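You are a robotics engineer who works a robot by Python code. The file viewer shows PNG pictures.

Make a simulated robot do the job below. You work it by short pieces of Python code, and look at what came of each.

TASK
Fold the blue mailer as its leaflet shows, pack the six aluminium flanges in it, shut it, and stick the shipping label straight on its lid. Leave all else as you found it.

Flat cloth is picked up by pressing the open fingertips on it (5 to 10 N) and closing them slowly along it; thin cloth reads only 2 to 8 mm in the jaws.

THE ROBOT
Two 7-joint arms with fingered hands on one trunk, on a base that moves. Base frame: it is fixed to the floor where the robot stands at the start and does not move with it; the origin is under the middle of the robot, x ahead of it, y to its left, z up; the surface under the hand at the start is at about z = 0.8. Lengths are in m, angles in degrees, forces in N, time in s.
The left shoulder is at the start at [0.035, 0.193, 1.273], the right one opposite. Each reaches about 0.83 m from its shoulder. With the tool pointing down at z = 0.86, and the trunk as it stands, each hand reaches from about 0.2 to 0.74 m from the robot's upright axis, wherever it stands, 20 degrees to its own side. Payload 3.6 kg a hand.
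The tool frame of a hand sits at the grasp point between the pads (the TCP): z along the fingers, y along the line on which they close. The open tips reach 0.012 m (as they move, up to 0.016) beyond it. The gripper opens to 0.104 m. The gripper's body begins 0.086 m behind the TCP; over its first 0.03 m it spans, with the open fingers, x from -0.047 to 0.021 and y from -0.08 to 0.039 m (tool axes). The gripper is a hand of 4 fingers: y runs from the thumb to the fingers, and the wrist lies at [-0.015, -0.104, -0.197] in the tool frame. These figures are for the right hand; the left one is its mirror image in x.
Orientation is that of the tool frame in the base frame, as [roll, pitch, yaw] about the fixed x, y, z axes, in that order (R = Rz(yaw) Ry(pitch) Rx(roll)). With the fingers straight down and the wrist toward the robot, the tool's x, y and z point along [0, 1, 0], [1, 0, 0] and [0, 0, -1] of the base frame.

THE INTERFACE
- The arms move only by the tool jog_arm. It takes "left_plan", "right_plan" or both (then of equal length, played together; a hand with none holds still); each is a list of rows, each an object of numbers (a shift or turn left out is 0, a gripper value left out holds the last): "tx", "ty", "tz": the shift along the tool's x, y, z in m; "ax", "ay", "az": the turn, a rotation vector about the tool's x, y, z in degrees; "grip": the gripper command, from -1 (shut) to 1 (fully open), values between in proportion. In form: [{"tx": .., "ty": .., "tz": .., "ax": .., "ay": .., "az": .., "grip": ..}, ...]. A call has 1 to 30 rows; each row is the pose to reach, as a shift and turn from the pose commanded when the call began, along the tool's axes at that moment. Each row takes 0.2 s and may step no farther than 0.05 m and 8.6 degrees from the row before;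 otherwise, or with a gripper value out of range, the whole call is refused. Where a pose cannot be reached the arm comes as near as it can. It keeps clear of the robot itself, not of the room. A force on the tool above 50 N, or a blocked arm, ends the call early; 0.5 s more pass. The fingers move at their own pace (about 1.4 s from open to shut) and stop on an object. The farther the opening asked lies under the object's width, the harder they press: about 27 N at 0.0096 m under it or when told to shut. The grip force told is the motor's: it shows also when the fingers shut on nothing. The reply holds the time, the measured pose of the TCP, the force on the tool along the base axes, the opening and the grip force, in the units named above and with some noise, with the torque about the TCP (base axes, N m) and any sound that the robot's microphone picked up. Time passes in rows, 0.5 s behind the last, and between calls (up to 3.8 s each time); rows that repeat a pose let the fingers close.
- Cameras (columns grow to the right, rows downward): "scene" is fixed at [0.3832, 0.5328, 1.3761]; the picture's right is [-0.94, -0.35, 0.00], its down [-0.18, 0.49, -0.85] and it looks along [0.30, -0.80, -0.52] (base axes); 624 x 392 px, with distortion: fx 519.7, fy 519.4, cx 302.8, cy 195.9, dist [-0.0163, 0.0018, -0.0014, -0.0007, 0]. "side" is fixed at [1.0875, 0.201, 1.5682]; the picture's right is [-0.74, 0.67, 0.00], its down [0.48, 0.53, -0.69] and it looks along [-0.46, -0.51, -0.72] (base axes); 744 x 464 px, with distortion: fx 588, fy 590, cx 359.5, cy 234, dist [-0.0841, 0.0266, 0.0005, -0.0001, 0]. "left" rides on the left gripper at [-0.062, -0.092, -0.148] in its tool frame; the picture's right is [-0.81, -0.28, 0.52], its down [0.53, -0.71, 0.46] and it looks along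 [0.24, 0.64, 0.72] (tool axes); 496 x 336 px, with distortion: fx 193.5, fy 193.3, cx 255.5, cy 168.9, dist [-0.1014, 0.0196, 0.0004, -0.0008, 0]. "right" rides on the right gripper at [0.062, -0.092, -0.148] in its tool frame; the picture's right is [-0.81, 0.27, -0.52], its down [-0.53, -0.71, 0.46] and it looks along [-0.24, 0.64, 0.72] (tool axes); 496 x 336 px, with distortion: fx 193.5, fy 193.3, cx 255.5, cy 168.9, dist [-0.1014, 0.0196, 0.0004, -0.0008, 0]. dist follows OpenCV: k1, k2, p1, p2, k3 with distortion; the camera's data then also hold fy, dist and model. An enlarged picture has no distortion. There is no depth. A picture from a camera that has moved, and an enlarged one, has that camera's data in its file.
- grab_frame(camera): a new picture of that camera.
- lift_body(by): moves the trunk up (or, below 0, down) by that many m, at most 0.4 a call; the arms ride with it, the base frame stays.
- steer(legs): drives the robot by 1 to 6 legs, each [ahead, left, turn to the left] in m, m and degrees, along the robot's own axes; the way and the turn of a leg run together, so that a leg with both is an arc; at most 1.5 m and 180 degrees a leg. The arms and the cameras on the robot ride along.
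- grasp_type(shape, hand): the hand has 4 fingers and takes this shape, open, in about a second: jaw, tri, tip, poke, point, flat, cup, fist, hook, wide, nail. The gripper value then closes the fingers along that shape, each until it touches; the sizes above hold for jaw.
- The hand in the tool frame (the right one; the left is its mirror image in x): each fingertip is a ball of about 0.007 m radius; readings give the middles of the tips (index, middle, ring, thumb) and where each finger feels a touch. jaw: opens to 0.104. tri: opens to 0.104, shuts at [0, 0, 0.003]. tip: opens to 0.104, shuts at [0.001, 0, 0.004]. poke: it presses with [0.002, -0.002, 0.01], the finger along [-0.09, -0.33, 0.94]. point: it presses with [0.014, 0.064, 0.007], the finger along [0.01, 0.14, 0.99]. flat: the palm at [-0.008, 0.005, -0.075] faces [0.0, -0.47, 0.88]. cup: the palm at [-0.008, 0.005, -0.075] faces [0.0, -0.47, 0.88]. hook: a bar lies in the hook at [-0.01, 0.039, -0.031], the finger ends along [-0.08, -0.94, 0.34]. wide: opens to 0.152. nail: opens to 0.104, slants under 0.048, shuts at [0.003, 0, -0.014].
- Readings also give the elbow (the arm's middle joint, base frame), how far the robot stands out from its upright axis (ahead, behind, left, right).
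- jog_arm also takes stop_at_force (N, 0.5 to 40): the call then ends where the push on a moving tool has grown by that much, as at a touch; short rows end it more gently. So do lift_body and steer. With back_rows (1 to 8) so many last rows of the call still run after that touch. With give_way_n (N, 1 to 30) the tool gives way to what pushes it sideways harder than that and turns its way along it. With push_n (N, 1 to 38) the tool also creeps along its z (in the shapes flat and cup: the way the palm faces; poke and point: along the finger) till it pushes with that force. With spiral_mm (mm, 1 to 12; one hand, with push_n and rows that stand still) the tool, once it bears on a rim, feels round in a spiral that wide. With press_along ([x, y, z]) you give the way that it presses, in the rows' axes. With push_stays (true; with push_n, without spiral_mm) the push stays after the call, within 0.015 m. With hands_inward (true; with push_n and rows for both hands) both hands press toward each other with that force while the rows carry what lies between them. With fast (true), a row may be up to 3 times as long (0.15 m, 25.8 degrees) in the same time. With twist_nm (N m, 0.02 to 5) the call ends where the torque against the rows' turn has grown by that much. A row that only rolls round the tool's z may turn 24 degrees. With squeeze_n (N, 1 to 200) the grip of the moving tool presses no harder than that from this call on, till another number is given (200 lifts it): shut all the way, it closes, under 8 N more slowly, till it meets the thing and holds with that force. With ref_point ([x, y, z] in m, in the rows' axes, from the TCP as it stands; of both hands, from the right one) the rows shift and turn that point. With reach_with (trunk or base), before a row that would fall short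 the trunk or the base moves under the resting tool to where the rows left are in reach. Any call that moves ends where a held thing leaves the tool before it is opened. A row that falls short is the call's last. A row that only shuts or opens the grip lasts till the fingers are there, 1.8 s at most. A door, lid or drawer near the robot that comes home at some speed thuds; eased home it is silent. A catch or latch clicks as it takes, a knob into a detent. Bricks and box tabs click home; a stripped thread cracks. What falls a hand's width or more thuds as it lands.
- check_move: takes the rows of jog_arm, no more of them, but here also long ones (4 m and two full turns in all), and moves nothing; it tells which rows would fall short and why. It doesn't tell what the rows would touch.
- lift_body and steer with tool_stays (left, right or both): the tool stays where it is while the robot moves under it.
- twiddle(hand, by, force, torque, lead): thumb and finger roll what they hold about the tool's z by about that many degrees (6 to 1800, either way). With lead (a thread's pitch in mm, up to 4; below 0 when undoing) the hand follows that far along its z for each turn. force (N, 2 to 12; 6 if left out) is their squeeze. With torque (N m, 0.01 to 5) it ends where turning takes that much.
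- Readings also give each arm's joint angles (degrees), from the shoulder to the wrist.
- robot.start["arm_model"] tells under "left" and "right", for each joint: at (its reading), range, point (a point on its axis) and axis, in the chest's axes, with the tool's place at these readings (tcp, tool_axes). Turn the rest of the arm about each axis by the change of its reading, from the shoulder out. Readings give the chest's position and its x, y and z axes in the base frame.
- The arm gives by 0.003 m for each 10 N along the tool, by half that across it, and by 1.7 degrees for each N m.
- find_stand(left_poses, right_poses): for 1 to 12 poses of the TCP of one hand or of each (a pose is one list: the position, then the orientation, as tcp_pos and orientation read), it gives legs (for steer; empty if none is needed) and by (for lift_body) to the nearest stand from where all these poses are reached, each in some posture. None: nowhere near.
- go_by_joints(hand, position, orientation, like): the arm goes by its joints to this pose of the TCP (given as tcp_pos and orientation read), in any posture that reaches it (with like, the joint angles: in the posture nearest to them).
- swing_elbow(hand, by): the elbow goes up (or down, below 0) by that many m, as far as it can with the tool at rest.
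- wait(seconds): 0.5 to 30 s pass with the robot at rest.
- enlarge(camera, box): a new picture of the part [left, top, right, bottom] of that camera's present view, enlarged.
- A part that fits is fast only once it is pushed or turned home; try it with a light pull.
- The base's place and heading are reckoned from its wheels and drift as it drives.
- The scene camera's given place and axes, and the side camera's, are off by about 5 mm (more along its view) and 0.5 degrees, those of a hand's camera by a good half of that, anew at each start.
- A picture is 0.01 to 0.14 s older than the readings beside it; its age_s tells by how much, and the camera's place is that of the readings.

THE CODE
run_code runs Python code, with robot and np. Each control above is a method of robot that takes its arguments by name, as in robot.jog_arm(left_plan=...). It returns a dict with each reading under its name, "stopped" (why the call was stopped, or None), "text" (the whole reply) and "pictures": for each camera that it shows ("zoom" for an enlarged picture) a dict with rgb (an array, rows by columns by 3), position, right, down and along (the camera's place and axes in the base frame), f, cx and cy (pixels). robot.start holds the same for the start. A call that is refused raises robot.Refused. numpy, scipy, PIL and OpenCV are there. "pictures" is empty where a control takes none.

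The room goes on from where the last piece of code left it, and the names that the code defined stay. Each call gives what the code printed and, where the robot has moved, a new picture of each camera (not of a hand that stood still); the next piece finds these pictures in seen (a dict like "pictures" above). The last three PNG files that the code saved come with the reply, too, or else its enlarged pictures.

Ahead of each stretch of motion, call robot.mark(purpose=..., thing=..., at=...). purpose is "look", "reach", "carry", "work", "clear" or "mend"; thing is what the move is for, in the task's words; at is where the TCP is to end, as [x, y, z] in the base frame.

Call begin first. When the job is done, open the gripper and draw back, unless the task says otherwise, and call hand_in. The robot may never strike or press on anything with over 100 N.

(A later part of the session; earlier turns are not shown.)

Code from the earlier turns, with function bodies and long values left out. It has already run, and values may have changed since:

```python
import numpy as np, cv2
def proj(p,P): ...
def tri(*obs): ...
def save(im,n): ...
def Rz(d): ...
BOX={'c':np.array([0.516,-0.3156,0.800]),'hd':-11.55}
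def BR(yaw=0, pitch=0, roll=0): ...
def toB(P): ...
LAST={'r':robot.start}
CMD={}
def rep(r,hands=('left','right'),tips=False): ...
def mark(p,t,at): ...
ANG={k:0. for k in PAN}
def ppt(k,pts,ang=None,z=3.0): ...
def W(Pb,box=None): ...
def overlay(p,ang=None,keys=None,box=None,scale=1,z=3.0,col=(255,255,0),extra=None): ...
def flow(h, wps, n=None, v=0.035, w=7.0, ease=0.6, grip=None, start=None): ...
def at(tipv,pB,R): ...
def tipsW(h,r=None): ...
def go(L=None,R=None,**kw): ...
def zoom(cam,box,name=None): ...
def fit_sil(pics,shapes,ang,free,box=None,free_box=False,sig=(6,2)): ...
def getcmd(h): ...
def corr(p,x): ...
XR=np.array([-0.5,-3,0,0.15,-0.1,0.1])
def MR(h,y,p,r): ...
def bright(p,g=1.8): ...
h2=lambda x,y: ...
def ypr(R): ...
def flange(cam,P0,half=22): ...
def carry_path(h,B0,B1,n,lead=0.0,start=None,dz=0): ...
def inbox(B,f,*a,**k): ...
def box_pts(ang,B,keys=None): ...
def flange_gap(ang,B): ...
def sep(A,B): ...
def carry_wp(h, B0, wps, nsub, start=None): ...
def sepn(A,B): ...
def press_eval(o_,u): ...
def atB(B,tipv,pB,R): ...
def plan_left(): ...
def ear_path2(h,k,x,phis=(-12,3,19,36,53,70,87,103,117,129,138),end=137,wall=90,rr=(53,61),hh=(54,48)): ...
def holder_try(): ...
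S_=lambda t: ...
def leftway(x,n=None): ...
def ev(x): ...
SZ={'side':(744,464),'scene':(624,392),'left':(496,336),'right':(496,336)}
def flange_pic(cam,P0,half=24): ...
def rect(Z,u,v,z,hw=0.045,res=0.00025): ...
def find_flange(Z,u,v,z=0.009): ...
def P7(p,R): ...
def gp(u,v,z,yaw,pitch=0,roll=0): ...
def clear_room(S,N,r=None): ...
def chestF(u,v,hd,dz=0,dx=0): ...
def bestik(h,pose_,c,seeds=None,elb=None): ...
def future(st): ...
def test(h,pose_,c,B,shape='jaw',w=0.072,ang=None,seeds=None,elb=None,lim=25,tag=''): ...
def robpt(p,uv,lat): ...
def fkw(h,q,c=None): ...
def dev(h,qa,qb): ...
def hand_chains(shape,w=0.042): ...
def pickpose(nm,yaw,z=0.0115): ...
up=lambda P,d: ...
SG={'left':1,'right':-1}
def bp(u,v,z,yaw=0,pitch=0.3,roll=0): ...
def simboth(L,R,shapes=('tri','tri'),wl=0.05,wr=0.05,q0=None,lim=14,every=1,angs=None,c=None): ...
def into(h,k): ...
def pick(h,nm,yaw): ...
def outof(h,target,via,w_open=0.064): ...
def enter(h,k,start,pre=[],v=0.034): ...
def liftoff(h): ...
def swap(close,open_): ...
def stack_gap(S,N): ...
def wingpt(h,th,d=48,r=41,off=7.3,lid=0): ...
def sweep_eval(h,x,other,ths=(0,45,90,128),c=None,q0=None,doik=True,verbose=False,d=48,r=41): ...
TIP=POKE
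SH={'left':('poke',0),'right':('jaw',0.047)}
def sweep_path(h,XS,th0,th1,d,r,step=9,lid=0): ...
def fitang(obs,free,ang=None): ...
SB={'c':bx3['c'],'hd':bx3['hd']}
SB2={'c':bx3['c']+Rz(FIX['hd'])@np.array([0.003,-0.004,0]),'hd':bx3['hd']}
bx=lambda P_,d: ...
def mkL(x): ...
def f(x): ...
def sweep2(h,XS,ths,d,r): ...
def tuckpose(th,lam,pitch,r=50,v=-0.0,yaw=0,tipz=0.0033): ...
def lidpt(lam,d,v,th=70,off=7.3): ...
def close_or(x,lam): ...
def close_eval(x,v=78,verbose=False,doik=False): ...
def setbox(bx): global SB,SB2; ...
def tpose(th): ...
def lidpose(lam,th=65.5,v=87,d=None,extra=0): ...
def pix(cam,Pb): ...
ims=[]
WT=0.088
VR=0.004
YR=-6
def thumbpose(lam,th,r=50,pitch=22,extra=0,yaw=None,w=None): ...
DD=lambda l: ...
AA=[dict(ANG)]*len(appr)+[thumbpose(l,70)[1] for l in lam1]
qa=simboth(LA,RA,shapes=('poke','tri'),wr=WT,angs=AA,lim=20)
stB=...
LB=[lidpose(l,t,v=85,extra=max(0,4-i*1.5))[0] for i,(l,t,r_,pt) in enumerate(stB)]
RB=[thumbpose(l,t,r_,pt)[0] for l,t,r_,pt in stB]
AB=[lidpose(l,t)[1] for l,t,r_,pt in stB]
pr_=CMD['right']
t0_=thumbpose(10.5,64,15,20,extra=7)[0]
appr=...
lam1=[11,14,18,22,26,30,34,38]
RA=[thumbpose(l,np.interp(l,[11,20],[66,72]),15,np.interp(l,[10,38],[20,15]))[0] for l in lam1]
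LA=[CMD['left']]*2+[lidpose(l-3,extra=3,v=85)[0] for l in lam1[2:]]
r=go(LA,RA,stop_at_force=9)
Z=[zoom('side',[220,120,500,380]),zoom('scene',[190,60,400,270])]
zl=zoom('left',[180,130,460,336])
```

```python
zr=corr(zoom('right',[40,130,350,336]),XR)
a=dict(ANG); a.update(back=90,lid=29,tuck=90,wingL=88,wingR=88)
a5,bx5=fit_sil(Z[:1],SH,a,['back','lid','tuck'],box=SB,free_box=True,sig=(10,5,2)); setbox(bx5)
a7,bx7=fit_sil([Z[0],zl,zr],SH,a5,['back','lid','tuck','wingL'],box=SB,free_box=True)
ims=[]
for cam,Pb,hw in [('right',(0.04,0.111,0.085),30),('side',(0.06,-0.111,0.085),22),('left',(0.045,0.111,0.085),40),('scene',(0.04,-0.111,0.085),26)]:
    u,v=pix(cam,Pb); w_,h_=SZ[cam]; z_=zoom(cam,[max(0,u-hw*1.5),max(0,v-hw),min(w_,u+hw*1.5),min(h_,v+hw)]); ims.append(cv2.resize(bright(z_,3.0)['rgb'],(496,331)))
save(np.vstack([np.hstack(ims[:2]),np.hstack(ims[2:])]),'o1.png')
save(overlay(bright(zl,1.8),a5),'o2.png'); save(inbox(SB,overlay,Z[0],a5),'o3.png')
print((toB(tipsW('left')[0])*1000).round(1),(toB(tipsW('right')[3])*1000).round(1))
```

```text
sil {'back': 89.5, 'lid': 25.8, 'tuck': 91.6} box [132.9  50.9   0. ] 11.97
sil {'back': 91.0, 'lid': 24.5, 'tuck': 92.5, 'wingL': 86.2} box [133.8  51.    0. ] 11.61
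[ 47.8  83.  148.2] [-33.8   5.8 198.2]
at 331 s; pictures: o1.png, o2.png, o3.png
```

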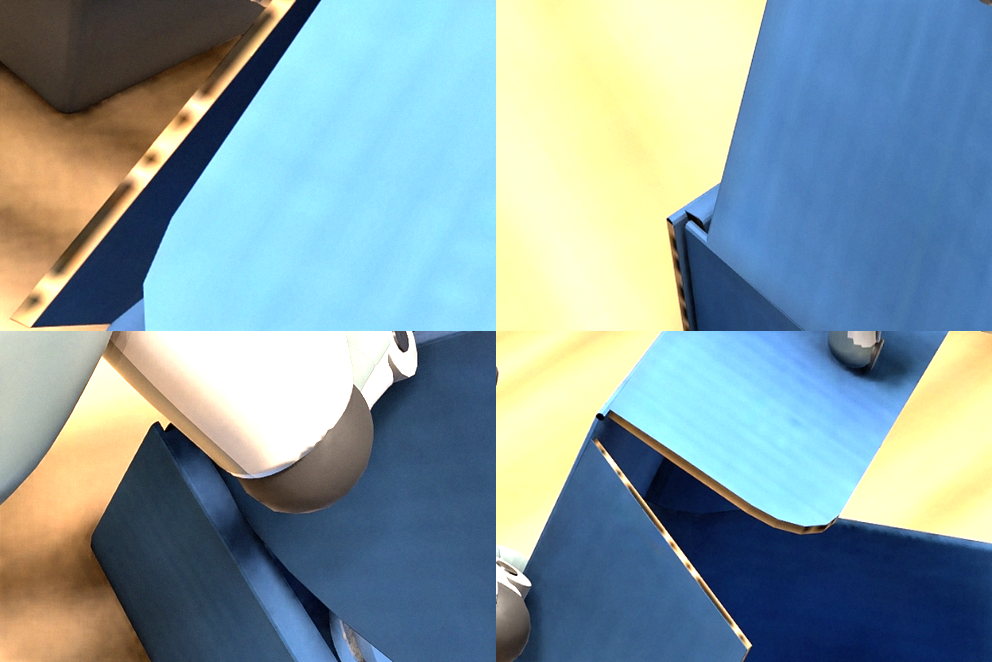

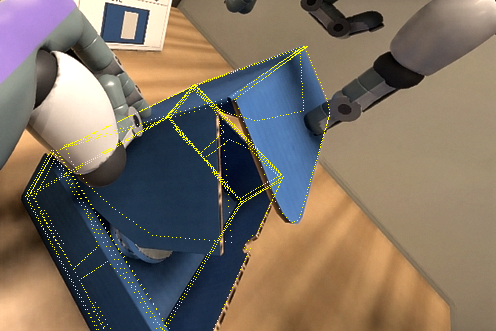

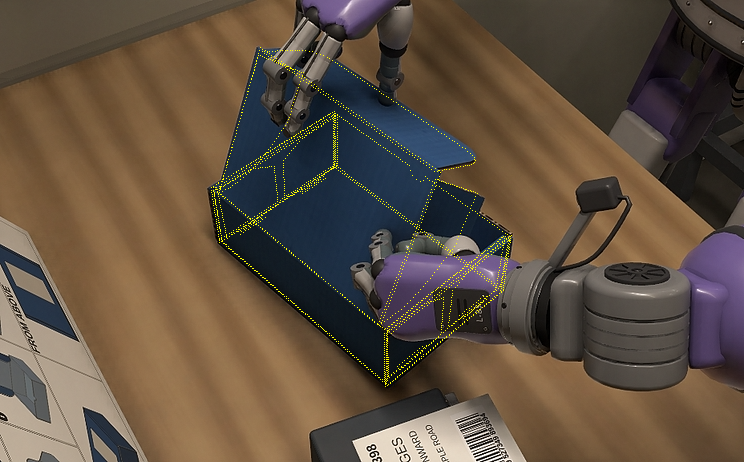

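```python
ANG.update(back=90,lid=25.3,tuck=92,wingL=86,wingR=86.5)
r=robot.wait(seconds=0.6); rep(r)
for h in SG: print(h,np.array(r[h+'_mean force'])@Rz(BOX['hd']),r[h+'_ft_torque'])
def zpt(cam,Pb,hw,g=3.0,ov=None):
    u,v=pix(cam,Pb); w_,h_=SZ[cam]; z_=zoom(cam,[max(0,u-hw*1.5),max(0,v-hw),min(w_,u+hw*1.5),min(h_,v+hw)])
    if cam=='right': z_=corr(z_,XR)
    return bright(z_,g)
a=zpt('left',(0.05,0.111,0.082),28,3.5); b=zpt('scene',(0.05,-0.111,0.082),17,4.0); c=zpt('side',(0.068,-0.111,0.08),14,2.2)
save(a['rgb'],'o1.png'); save(b['rgb'],'o2.png'); save(c['rgb'],'o3.png')
```

```text
t 331.6 stopped: None
  left tcpB [ 46.9  87.5 147.2] F [ 1.7 -0.2  1.9] w 0.0001 ff 0.1 elbowB [-0.23   0.424  0.21 ] q [ 35  27 -26  91  90 -52   8]
  right tcpB [ 16.5  -0.9 214.6] F [-0.4  0.4  2.1] w 0.0864 ff 0.2 elbowB [-0.293 -0.149  0.187] q [ 34  15 -34 134  -8 -98  35]
   | left_mean force: [3.26, -0.07, 2.33]
   | left_touch: [[-0.0022, -0.0038, 0.0059], -, -, -]
   | right_mean force: [-0.31, -0.02, 2.65]
   | right_touch: [-, -, -, [-0.0007, -0.052, 0.0098]]
left [ 3.2562 -0.1725  2.33  ] [-0.01, 0.0, 0.02]
right [-0.3105 -0.0102  2.65  ] [0.01, 0.14, 0.0]
at 332 s; pictures: scene, right, side, o1.png, o2.png, o3.png
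```

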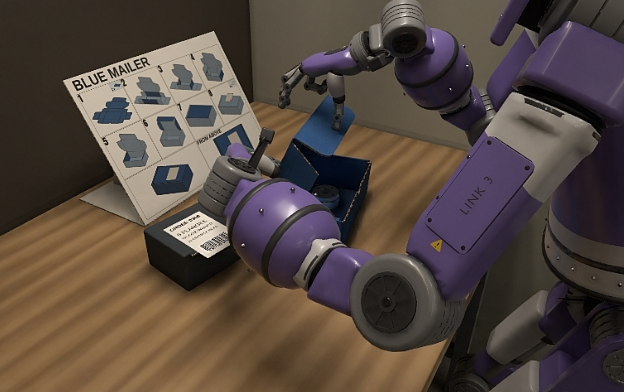

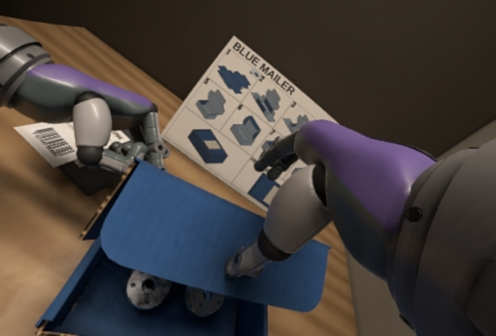

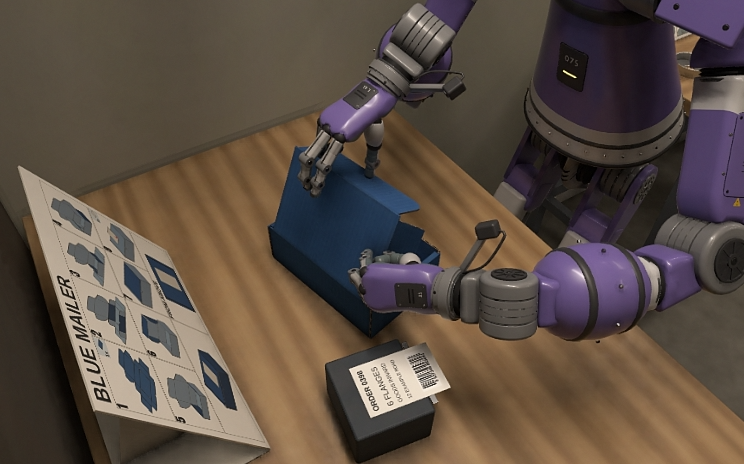

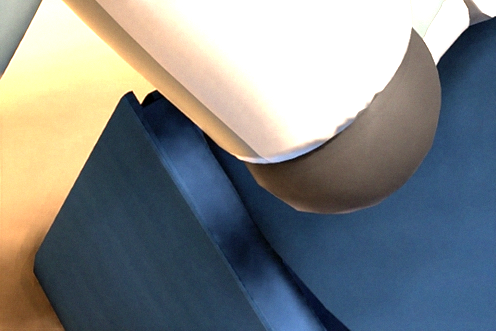

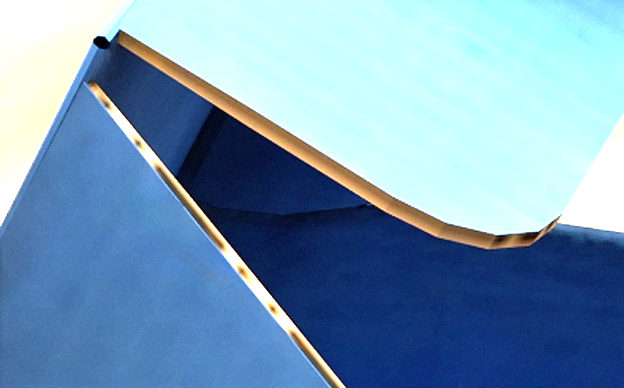

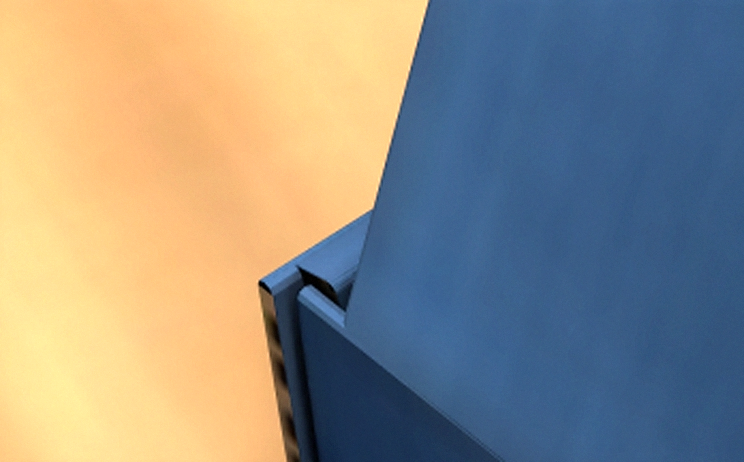

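```python
for h in SG: getcmd(h)
THB=np.array(LAST['r']['right_fingertips'][3]); THB=np.array([0,-(WT/2+0.0073),0.0025]); Rk=CMD['right'][1]
t_=toB(CMD['right'][0]+Rk@THB); print(t_*1000)
Rr=[at(THB,(u/1000,t_[1],z/1000),Rk) for u,z in [(-35,206),(-34,218),(-26,228),(-12,230),(1,227)]]
mark('mend','lid of the mailer',Rr[-1][0])
r=go([CMD['left']]*7,Rr+[Rr[-1]]*2); rep(r)
Z=[zoom('side',[220,120,500,380]),zoom('scene',[190,60,400,270])]; zl=zoom('left',[180,130,460,336])
a=dict(ANG); a.update(tuck=68)
a5,bx5=fit_sil(Z[:1],SH,a,['back','lid','tuck'],box=SB,free_box=True,sig=(8,4,2))
```

```text
[-31.2785   3.5374 198.967 ]
t 333.5 stopped: None
  left tcpB [ 47.   87.7 147.2] F [0.1 0.3 0.2] w 0.0001 ff 0.0 elbowB [-0.229  0.426  0.213] q [ 35  27 -26  91  90 -52   8]
    tipsB [[44.6, 84.8, 149.6], [62.8, 131.2, 160.1], [66.4, 144.7, 150.7], [57.7, 120.4, 170.4]]
  right tcpB [ 50.1  -2.1 243.1] F [-0.8  0.   1. ] w 0.0875 ff 0.1 elbowB [-0.252 -0.143  0.204] q [  41   12  -32  129   -4 -100   33]
    tipsB [[100.7, 1.7, 252.6], [98.8, -17.0, 253.3], [26.6, -24.9, 293.5], [1.2, 3.5, 226.3]]
   | left_mean force: [1.06, 0.43, 1.34]
   | left_touch: [[-0.002, -0.0065, 0.0058], -, -, -]
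   | right_mean force: [0.03, -0.05, 0.17]
   | right_touch: [-, -, -, [0.0041, -0.0595, 0.01]]
   | left joints allow a turn about the tool's z of: [80.0, -160.0]
   | right joints allow a turn about the tool's z of: [60.0, -250.0]
t 333.5 stopped: None
  left tcpB [ 47.   87.7 147.2] F [0.1 0.3 0.2] w 0.0001 ff 0.0 elbowB [-0.229  0.426  0.213] q [ 35  27 -26  91  90 -52   8]
  right tcpB [ 50.1  -2.1 243.1] F [-0.8  0.   1. ] w 0.0875 ff 0.1 elbowB [-0.252 -0.143  0.204] q [  41   12  -32  129   -4 -100   33]
   | left_mean force: [1.06, 0.43, 1.34]
   | left_touch: [[-0.002, -0.0065, 0.0058], -, -, -]
   | right_mean force: [0.03, -0.05, 0.17]
   | right_touch: [-, -, -, [0.0041, -0.0595, 0.01]]
   | left joints allow a turn about the tool's z of: [80.0, -160.0]
   | right joints allow a turn about the tool's z of: [60.0, -250.0]
sil {'back': 89.4, 'lid': 21.9, 'tuck': 66.5} box [126.4  50.    0. ] 14.66
at 333 s; pictures: scene, right, side, 868_zoom.png, 869_zoom.png, 870_zoom.png
```

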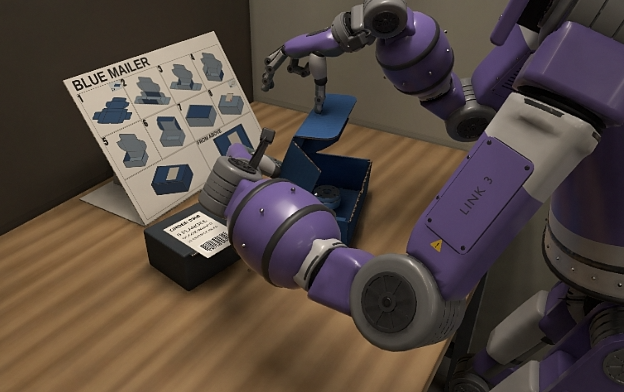

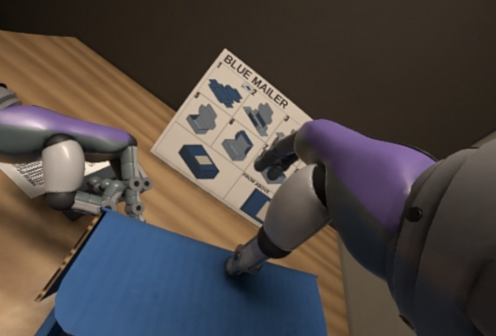

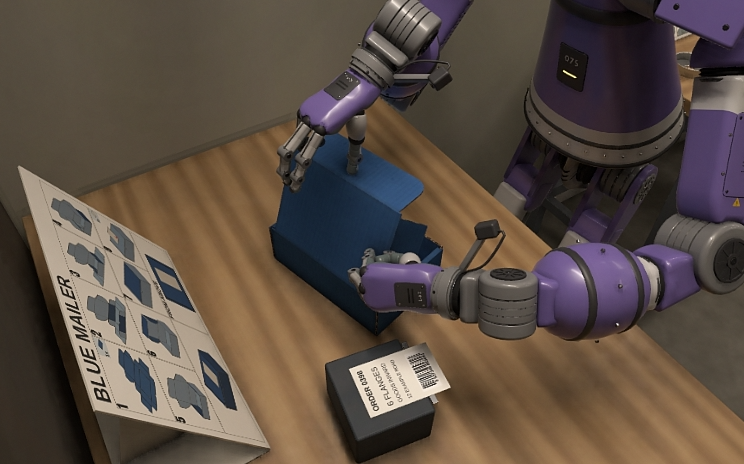

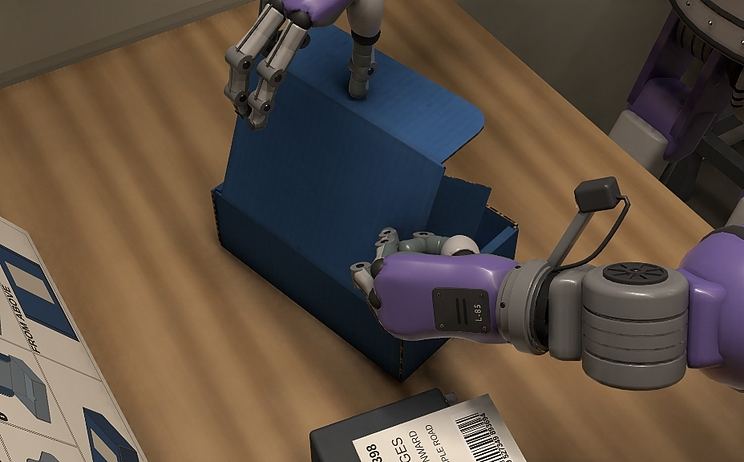

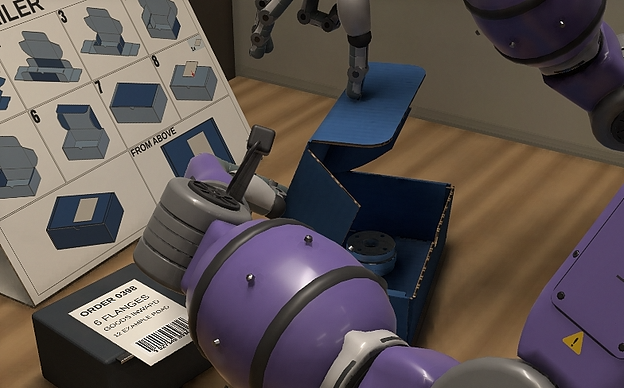

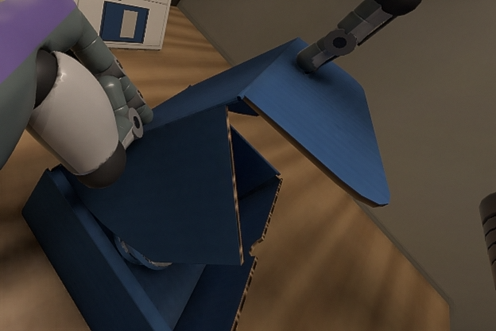

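```python
setbox(bx5); ANG.update(back=90,lid=22,tuck=66.5)
getcmd('right'); t_=toB(CMD['right'][0]+CMD['right'][1]@THB); cr=ppt('tuck',[(302.5,0)],ANG,1.5)[0]; print(t_*1000,cr*1000,(toB(tipsW('left')[0])*1000).round(1))
a=dict(ANG); a['lid']=25.5; c2=ppt('tuck',[(302.5,0)],a,1.5)[0]; print(c2*1000)
Rk=CMD['right'][1]
pts=[(cr[0]-0.005,t_[2]+0.0015),(cr[0]-0.007,t_[2]-0.002),(c2[0]-0.004,t_[2]-0.006),(c2[0]-0.005,t_[2]-0.009),(c2[0]-0.007,t_[2]-0.012),(c2[0]-0.009,t_[2]-0.015)]
Rr=[at(THB,(u,t_[1],z),Rk) for u,z in pts]; print(np.array(pts)*1000)
mark('work','lid of the mailer',Rr[-1][0])
r=go(None,Rr+[Rr[-1]]*2,stop_at_force=10); rep(r)
Z=[zoom('side',[220,120,500,380]),zoom('scene',[190,60,400,270])]; zl=zoom('left',[180,130,460,336])
a=dict(ANG); a.update(tuck=74,lid=27)
a5,bx5=fit_sil(Z[:1],SH,a,['back','lid','tuck'],box=SB,free_box=True,sig=(8,4,2))
```

```text
[  7.4282   3.1686 227.0033] [ 20.9963   0.     216.114 ] [ 55.   81.8 149.6]
[ 12.6386   0.     212.4365]
[[ 15.9963 228.5033]
 [ 13.9963 225.0033]
 [  8.6386 221.0033]
 [  7.6386 218.0033]
 [  5.6386 215.0033]
 [  3.6386 212.0033]]
t 335.7 stopped: None
  right tcpB [ 51.   -5.2 231.4] F [-3.4 -0.9  7.5] w 0.086 ff 0.3 elbowB [-0.259 -0.133  0.198] q [ 39  13 -32 129  -5 -98  33]
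    tipsB [[101.8, -3.7, 240.3], [99.2, -22.3, 241.0], [27.1, -27.2, 281.9], [1.5, 2.8, 215.5]]
   | left_mean force: [0.08, 0.12, -0.23]
   | right_mean force: [-1.96, -0.1, 8.17]
   | right_touch: [-, -, -, [0.0018, -0.0553, 0.0087]]
   | right joints allow a turn about the tool's z of: [70.0, -250.0]
t 335.7 stopped: None
  left tcpB [ 56.2  83.4 147.5] F [ 0.4 -0.  -0.6] w 0.0001 ff 0.0 elbowB [-0.202  0.435  0.213] q [ 35  27 -26  91  90 -52   7]
  right tcpB [ 51.   -5.2 231.4] F [-3.4 -0.9  7.5] w 0.086 ff 0.3 elbowB [-0.259 -0.133  0.198] q [ 39  13 -32 129  -5 -98  33]
   | left_mean force: [0.08, 0.12, -0.23]
   | right_mean force: [-1.96, -0.1, 8.17]
   | right_touch: [-, -, -, [0.0018, -0.0553, 0.0087]]
   | right joints allow a turn about the tool's z of: [70.0, -250.0]
sil {'back': 89.6, 'lid': 25.5, 'tuck': 88.4} box [126.3  49.5   0. ] 14.84
at 336 s; pictures: scene, right, side, 874_zoom.png, 875_zoom.png, 876_zoom.png
```

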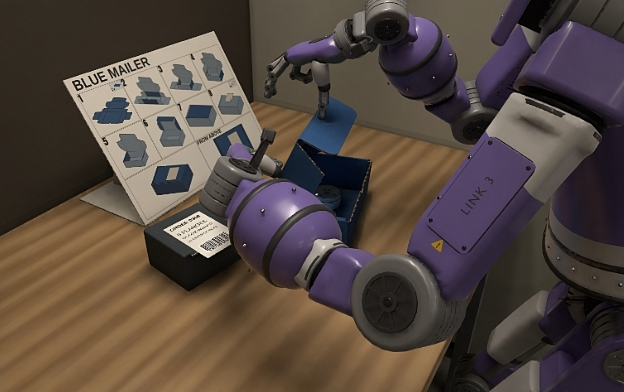

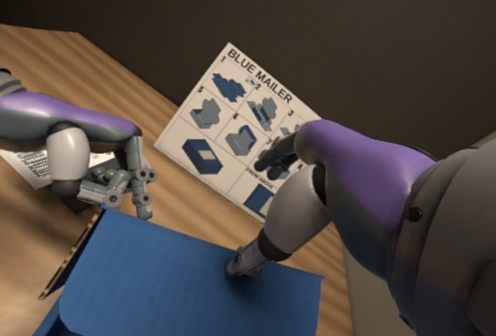

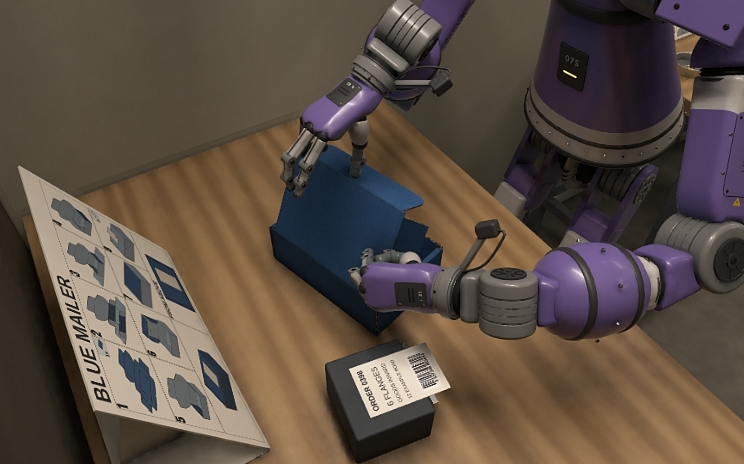

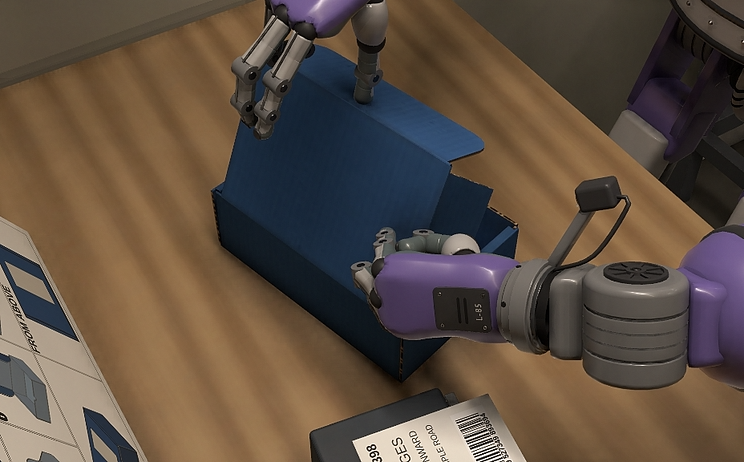

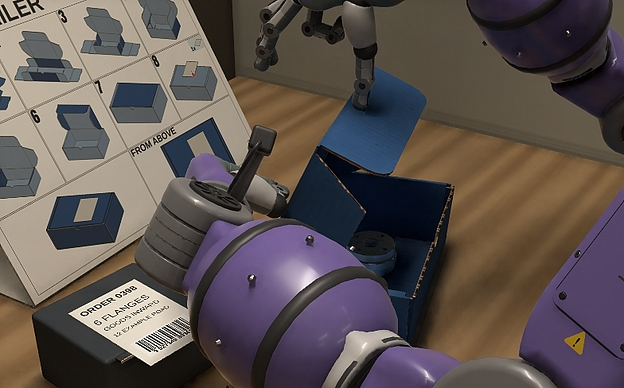

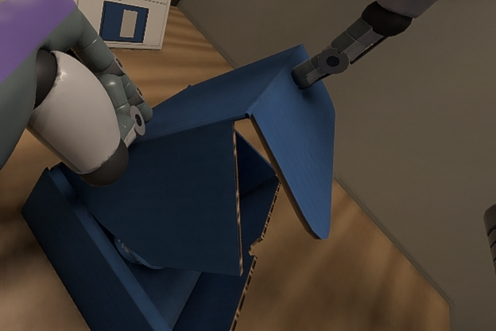

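```python
setbox(bx5); ANG.update(back=89.8,lid=25.5,tuck=88,wingL=86,wingR=86)
for obs in [((Z[0],(493,190)),(Z[1],(366,211))),((Z[0],(451,175)),(Z[1],(318,152))),((Z[0],(493,190)),(zl,(241,274))),((Z[0],(451,175)),(zl,(234,124)))]:
    X,e=tri(*obs); print((toB(X)*1000).round(1),np.round(np.array(e)*1000,1))
inbox(SB,fitang,[(Z[0],'wingL',(273,174),(493,190)),(Z[0],'wingL',(296,107.5),(451,175))],['wingL','lid'],ANG)
a=zpt('left',(0.035,0.111,0.085),42,3.5); b=zpt('scene',(0.035,-0.111,0.095),20,4.0); c=zpt('right',(-0.02,0.111,0.14),36,3)
save(overlay(a,ANG,keys=['wingL','spL','sideL']),'o1.png'); save(inbox(SB2,overlay,b,ANG,keys=['wingR','spR']),'o2.png'); save(overlay(c,ANG,keys=['wingL','spL','lid']),'o3.png')
```

```text
[-30.5 117.7 162.7] [2.5 2.5]
[ 16.7 109.1 209.5] [3.4 3.4]
[-33.2 116.3 156.4] [0.1 0.1]
[ 15.3 108.5 203.9] [0.5 0.5]
{'wingL': np.float64(82.4), 'lid': np.float64(26.6)} [ 0.2 -0.3 -0.8 -3.3]
at 336 s; pictures: o1.png, o2.png, o3.png
```

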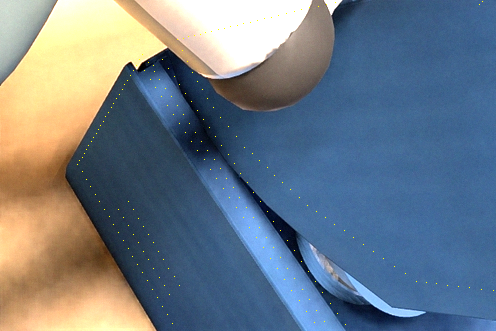

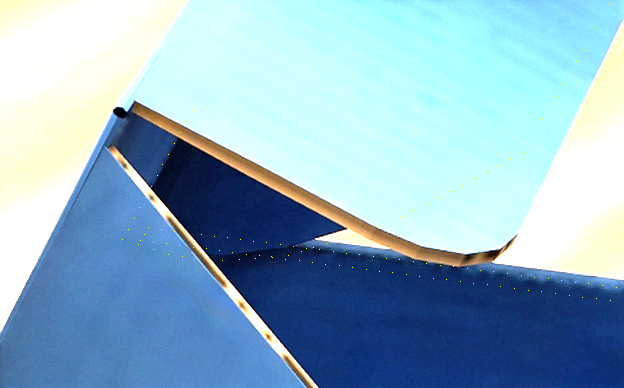

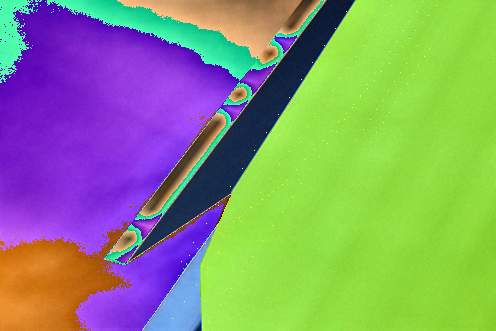

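```python
ANG.update(wingL=83,lid=26)
getcmd('left'); print(ypr(CMD['left'][1]),toB(CMD['left'][0])*1000)
def wingpose(h,th,orient,d=78,r=48,extra=0,lid=None):
    k='wingL' if h=='left' else 'wingR'; a=dict(ANG); a[k]=th
    if lid is not None: a['lid']=lid
    p=ppt(k,[(153+d,SG[h]*(107.5+r))],a,z=-7.6-extra)[0]; return at(TIP[h],p,MR(h,*orient)),a
w0=wingpose('left',83,(2,8,66),extra=6)[0]
appr=flow('left',[at(TIP['left'],(0.056,0.118,0.150),MR('left',26,3,66)),at(TIP['left'],(0.032,0.138,0.138),MR('left',14,6,66)),w0],v=0.02,w=6)
st=[(86,(0,9,66)),(91,(-2,9,66)),(96,(-4,10,66)),(106,(-8,10,66)),(116,(-12,11,66)),(126,(-16,12,66)),(136,(-20,12,66))]
PW=[wingpose('left',t,o)[0] for t,o in st]; AW=[dict(ANG)]*len(appr)+[wingpose('left',t,o)[1] for t,o in st]
getcmd('right')
qa=simboth(appr+PW,None,shapes=('poke','tri'),wr=WT,angs=AW,lim=20)
```

```text
[-28.8583   2.1091 -62.5455] [ 57.8626  84.4454 146.5617]
0 hh108 L [ 59  97 149] [ 34  28 -24  91  92 -53   6] e0 elb [-188  425  212] lid/index2:5 wingL/index2:11 wingL/thumb3:17 
        R [ 52  -5 228] [ 39  13 -32 129  -5 -97  34] e0 elb [ -99 -146  198] tuck/thumb3:-5 lid/thumb3:0 tuck/thumb2:14
1 hh121 L [ 59 114 150] [ 32  29 -21  91  95 -53   4] e0 elb [-199  431  211] lid/index2:6 wingL/index2:7 
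        R [ 52  -5 228] [ 39  13 -32 129  -5 -97  34] e0 elb [ -99 -146  198] tuck/thumb3:-5 lid/thumb3:0 tuck/thumb2:14
2 hh132 L [ 55 128 148] [ 27  30 -19  95  95 -49   4] e0 elb [-222  436  208] wingL/index2:12 lid/index2:12 
        R [ 52  -5 228] [ 39  13 -32 129  -5 -97  34] e0 elb [ -99 -146  198] tuck/thumb3:-5 lid/thumb3:0 tuck/thumb2:14
3 hh140 L [ 39 140 140] [ 18  32 -16 102  92 -41   5] e0 elb [-262  438  203] wingL/index2:19 
        R [ 52  -5 228] [ 39  13 -32 129  -5 -97  34] e0 elb [ -99 -146  198] tuck/thumb3:-5 lid/thumb3:0 tuck/thumb2:14
4 hh141 L [ 25 141 135] [ 11  31 -15 108  86 -33   9] e0 elb [-295  434  200] wingL/index2:18 
        R [ 52  -5 228] [ 39  13 -32 129  -5 -97  34] e0 elb [ -99 -146  198] tuck/thumb3:-5 lid/thumb3:0 tuck/thumb2:14
5 hh139 L [ 12 137 130] [  6  29 -15 112  77 -28  15] e0 elb [-320  423  196] wingL/index2:13 
        R [ 52  -5 228] [ 39  13 -32 129  -5 -97  34] e0 elb [ -99 -146  198] tuck/thumb3:-5 lid/thumb3:0 tuck/thumb2:14
6 hh136 L [  3 132 128] [  3  27 -14 114  69 -25  19] e0 elb [-337  407  191] wingL/index2:7 
        R [ 52  -5 228] [ 39  13 -32 129  -5 -97  34] e0 elb [ -99 -146  198] tuck/thumb3:-5 lid/thumb3:0 tuck/thumb2:14
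7 hh129 L [  2 124 127] [  1  23 -14 115  64 -25  20] e0 elb [-343  390  185] wingL/index2:1 
        R [ 52  -5 228] [ 39  13 -32 129  -5 -97  34] e0 elb [ -99 -146  198] tuck/thumb3:-5 lid/thumb3:0 tuck/thumb2:14
8 hh126 L [  1 119 127] [  0  20 -13 116  59 -25  22] e0 elb [-350  374  180] wingL/index2:0 wingL/index1:19 
        R [ 52  -5 228] [ 39  13 -32 129  -5 -97  34] e0 elb [ -99 -146  198] tuck/thumb3:-5 lid/thumb3:0 tuck/thumb2:14
9 hh123 L [  0 115 127] [ -1  17 -13 116  56 -24  22] e0 elb [-356  358  177] wingL/index2:0 wingL/index1:19 
        R [ 52  -5 228] [ 39  13 -32 129  -5 -97  34] e0 elb [ -99 -146  198] tuck/thumb3:-5 lid/thumb3:0 tuck/thumb2:14
10 hh117 L [  0 107 127] [ -4  10 -11 118  48 -25  24] e0 elb [-367  321  172] wingL/index2:0 wingL/index1:17 
        R [ 52  -5 228] [ 39  13 -32 129  -5 -97  34] e0 elb [ -99 -146  198] tuck/thumb3:-5 lid/thumb3:0 tuck/thumb2:14
11 hh110 L [  1  98 127] [ -5   4 -11 118  42 -24  24] e0 elb [-374  287  172] wingL/index2:0 wingL/index1:15 wingL/index0:19 
        R [ 52  -5 228] [ 39  13 -32 129  -5 -97  34] e0 elb [ -99 -146  198] tuck/thumb3:-5 lid/thumb3:0 tuck/thumb2:14
12 hh103 L [  3  90 129] [ -7  -2 -10 118  36 -22  23] e0 elb [-379  253  174] wingL/index2:-0 wingL/index1:13 wingL/index0:14 
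        R [ 52  -5 228] [ 39  13 -32 129  -5 -97  34] e0 elb [ -99 -146  198] tuck/thumb3:-5 lid/thumb3:0 tuck/thumb2:14
13 hh97 L [  7  83 130] [ -8  -9 -10 118  31 -21  22] e0 elb [-380  218  180] wingL/index2:-0 wingL/index1:9 wingL/index0:9 
        R [ 52  -5 228] [ 39  13 -32 129  -5 -97  34] e0 elb [ -99 -146  198] tuck/thumb3:-5 lid/thumb3:0 tuck/thumb2:14
at 336 s; pictures: scene, side
```

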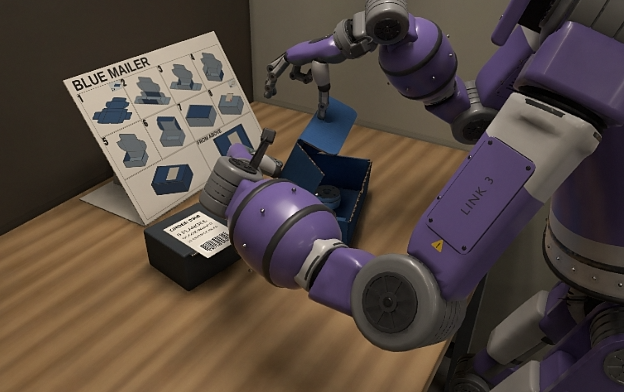

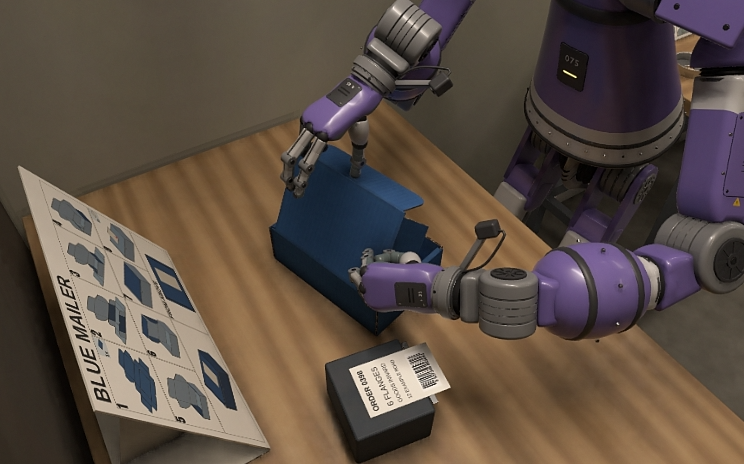

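```python
st=[(86,(2,9,63)),(91,(0,9,63)),(96,(-2,10,63))]
w0=wingpose('left',83,(4,8,63),extra=6)[0]
appr=flow('left',[at(TIP['left'],(0.058,0.118,0.151),MR('left',26,3,64)),at(TIP['left'],(0.032,0.138,0.138),MR('left',15,6,63)),w0],v=0.02,w=6)
PW=[wingpose('left',t,o)[0] for t,o in st]
mark('mend','left lid wing of the mailer',PW[-1][0])
r=go(appr+PW+[PW[-1]]*2); rep(r)
Z=[zoom('side',[220,120,500,380]),zoom('scene',[190,60,400,270])]; zl=zoom('left',[180,60,460,300])
a=dict(ANG); a.update(tuck=76,lid=29,wingL=96)
a5,bx5=fit_sil(Z[:1],SH,a,['back','lid','tuck'],box=SB,free_box=True,sig=(8,4,2))
```

```text
t 338.6 stopped: None
  left tcpB [ -1.8 116.1 127.6] F [-0.9  0.3 -0.2] w 0.0001 ff 0.1 elbowB [-0.379  0.429  0.179] q [  0  18 -13 118  50 -27  27]
    tipsB [[-1.6, 112.5, 128.8], [-9.9, 161.9, 139.6], [-11.7, 175.5, 129.9], [-9.9, 150.2, 151.1]]
   | left_mean force: [-0.13, 0.63, 0.57]
   | left_touch: [[-0.0052, 0.0046, 0.0111], -, -, -]
   | right_mean force: [-2.77, -1.01, 7.4]
   | right_touch: [-, -, -, [0.0022, -0.0542, 0.0089]]
   | left joints allow a turn about the tool's z of: [10.0, -30.0]
t 338.6 stopped: None
  left tcpB [ -1.8 116.1 127.6] F [-0.9  0.3 -0.2] w 0.0001 ff 0.1 elbowB [-0.379  0.429  0.179] q [  0  18 -13 118  50 -27  27]
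  right tcpB [ 51.   -5.1 231.4] F [-3.5 -0.4  8.4] w 0.0859 ff 0.1 elbowB [-0.265 -0.131  0.2  ] q [ 39  13 -32 129  -5 -98  33]
   | left_mean force: [-0.13, 0.63, 0.57]
   | left_touch: [[-0.0052, 0.0046, 0.0111], -, -, -]
   | right_mean force: [-2.77, -1.01, 7.4]
   | right_touch: [-, -, -, [0.0022, -0.0542, 0.0089]]
   | left joints allow a turn about the tool's z of: [10.0, -30.0]
sil {'back': 89.9, 'lid': 23.7, 'tuck': 90.8} box [126.2  49.2   0. ] 15.1
at 339 s; pictures: scene, left, side, 888_zoom.png, 889_zoom.png, 890_zoom.png
```

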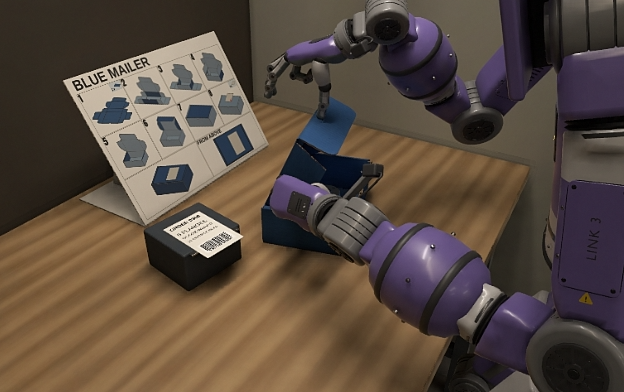

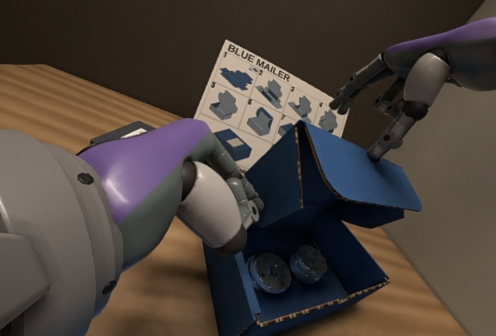

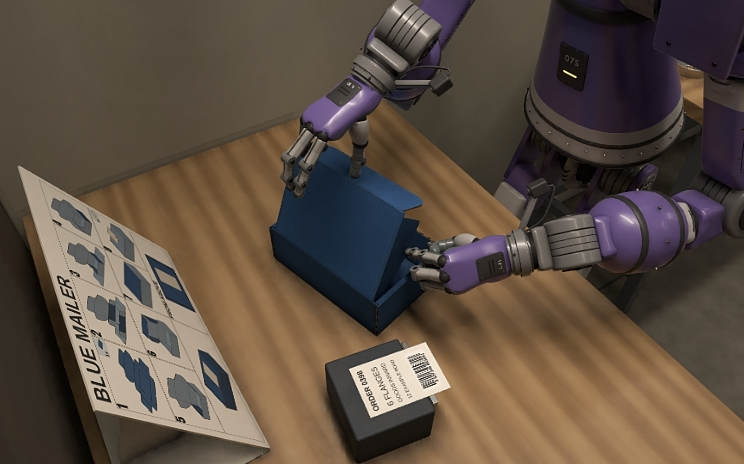

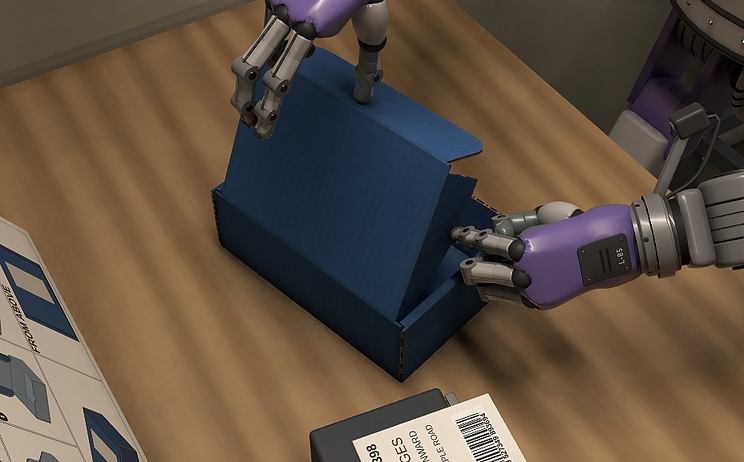

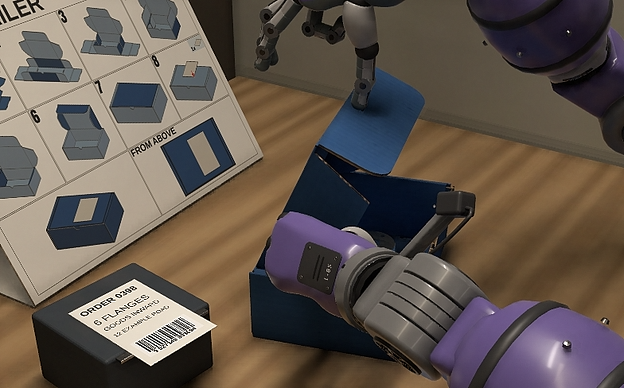

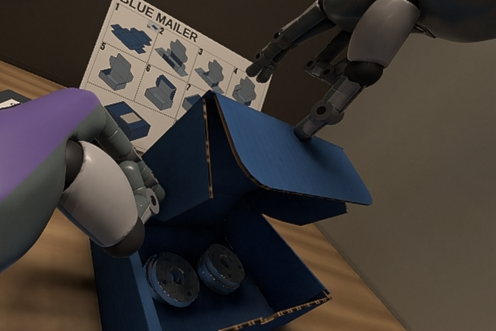

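```python
setbox(bx5); ANG.update(back=90,lid=24.6,tuck=90,wingL=96)
for h in SG: getcmd(h)
HG=np.array([0.0755,0,0.0775])
def arc(t0,dl,dr=0.0):
    d=t0-HG; rho=np.hypot(d[0],d[2]); ph=np.arctan2(-d[0],d[2])+np.radians(dl); rho+=dr
    return np.array([HG[0]-rho*np.sin(ph),t0[1],HG[2]+rho*np.cos(ph)])
Rk=CMD['right'][1]; T0_=toB(CMD['right'][0]+Rk@THB); TL0=toB(CMD['left'][0]+CMD['left'][1]@TIP['left']); print(T0_*1000,TL0*1000,ypr(Rk))
dls=[2,4.5,7,9.5,12]
Rr=[at(THB,arc(T0_,d,d*0.00012),Rk) for d in dls]
L=[at(TIP['left'],arc(TL0,d*0.75,d*0.0005)+[0,0.0015*d/12,0],CMD['left'][1]) for d in dls]
AA=[dict(ANG,lid=24.6+d,tuck=90-d*0.4) for d in dls]
qa=simboth(L,Rr,shapes=('poke','tri'),wr=WT,angs=AA,lim=16,every=2)
mark('work','lid of the mailer',Rr[-1][0])
r=go(L+[L[-1]]*2,Rr+[Rr[-1]]*2,stop_at_force=6); rep(r)
Z=[zoom('side',[220,120,500,380]),zoom('scene',[190,60,400,270])]; zl=zoom('left',[180,60,460,300])
a=dict(ANG); a.update(tuck=86,lid=35)
a5,bx5=fit_sil(Z[:1],SH,a,['back','lid','tuck'],box=SB,free_box=True,sig=(10,5,2))
```

```text
[  3.6633   3.448  211.7101] [  0.046  111.4115 126.1265] [-9.663 15.    -0.   ]
0 hh122 L [ -1 115 125] [ -1  19 -13 118  51 -26  27] e0 elb [-352  367  179] wingL/index2:0 
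        R [ 47  -5 225] [ 38  14 -32 130  -6 -97  34] e0 elb [-103 -149  196] tuck/thumb3:-6 lid/thumb3:3 tuck/thumb2:14
2 hh122 L [ -6 116 121] [ -1  19 -14 118  51 -25  26] e0 elb [-357  369  181] wingL/index2:1 
        R [ 36  -5 218] [ 36  15 -33 132  -7 -97  34] e0 elb [-114 -154  192] tuck/thumb3:-5 lid/thumb3:3 tuck/thumb2:13
4 hh121 L [-11 117 116] [ -2  20 -14 117  52 -24  25] e0 elb [-361  371  182] wingL/index2:2 
        R [ 25  -5 211] [ 33  16 -33 133  -8 -96  35] e0 elb [-126 -161  188] tuck/thumb3:-5 lid/thumb3:3 tuck/thumb2:13
t 340.7 stopped: None
  left tcpB [-12.5 116.4 118. ] F [ 0.1 -0.6 -0.3] w 0.0001 ff 0.2 elbowB [-0.386  0.438  0.182] q [ -2  20 -14 118  51 -24  26]
    tipsB [[-11.7, 112.1, 118.7], [-20.4, 162.2, 130.0], [-22.1, 175.9, 120.3], [-20.4, 150.6, 141.5]]
  right tcpB [ 24.   -5.3 213.9] F [-3.  -0.6  6.6] w 0.0874 ff 0.1 elbowB [-0.29  -0.135  0.186] q [ 34  15 -33 134  -7 -97  34]
    tipsB [[74.8, -4.3, 223.0], [72.0, -22.9, 223.7], [-0.3, -26.9, 264.4], [-25.9, 3.6, 197.6]]
   | left_mean force: [0.31, 0.75, -0.37]
   | left_touch: [[-0.005, 0.0039, 0.0105], -, -, -]
   | right_mean force: [-2.76, -0.55, 6.44]
   | right_touch: [-, -, -, [0.0002, -0.0503, 0.0084]]
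   | left joints allow a turn about the tool's z of: [10.0, -30.0]
   | right joints allow a turn about the tool's z of: [70.0, -260.0]
t 340.7 stopped: None
  left tcpB [-12.5 116.4 118. ] F [ 0.1 -0.6 -0.3] w 0.0001 ff 0.2 elbowB [-0.386  0.438  0.182] q [ -2  20 -14 118  51 -24  26]
  right tcpB [ 24.   -5.3 213.9] F [-3.  -0.6  6.6] w 0.0874 ff 0.1 elbowB [-0.29  -0.135  0.186] q [ 34  15 -33 134  -7 -97  34]
   | left_mean force: [0.31, 0.75, -0.37]
   | left_touch: [[-0.005, 0.0039, 0.0105], -, -, -]
   | right_mean force: [-2.76, -0.55, 6.44]
   | right_touch: [-, -, -, [0.0002, -0.0503, 0.0084]]
   | left joints allow a turn about the tool's z of: [10.0, -30.0]
   | right joints allow a turn about the tool's z of: [70.0, -260.0]
sil {'back': 90.8, 'lid': 35.3, 'tuck': 85.9} box [126.1  49.2   0. ] 15.13
at 341 s; pictures: scene, right, left, side, 895_zoom.png, 896_zoom.png, 897_zoom.png
```

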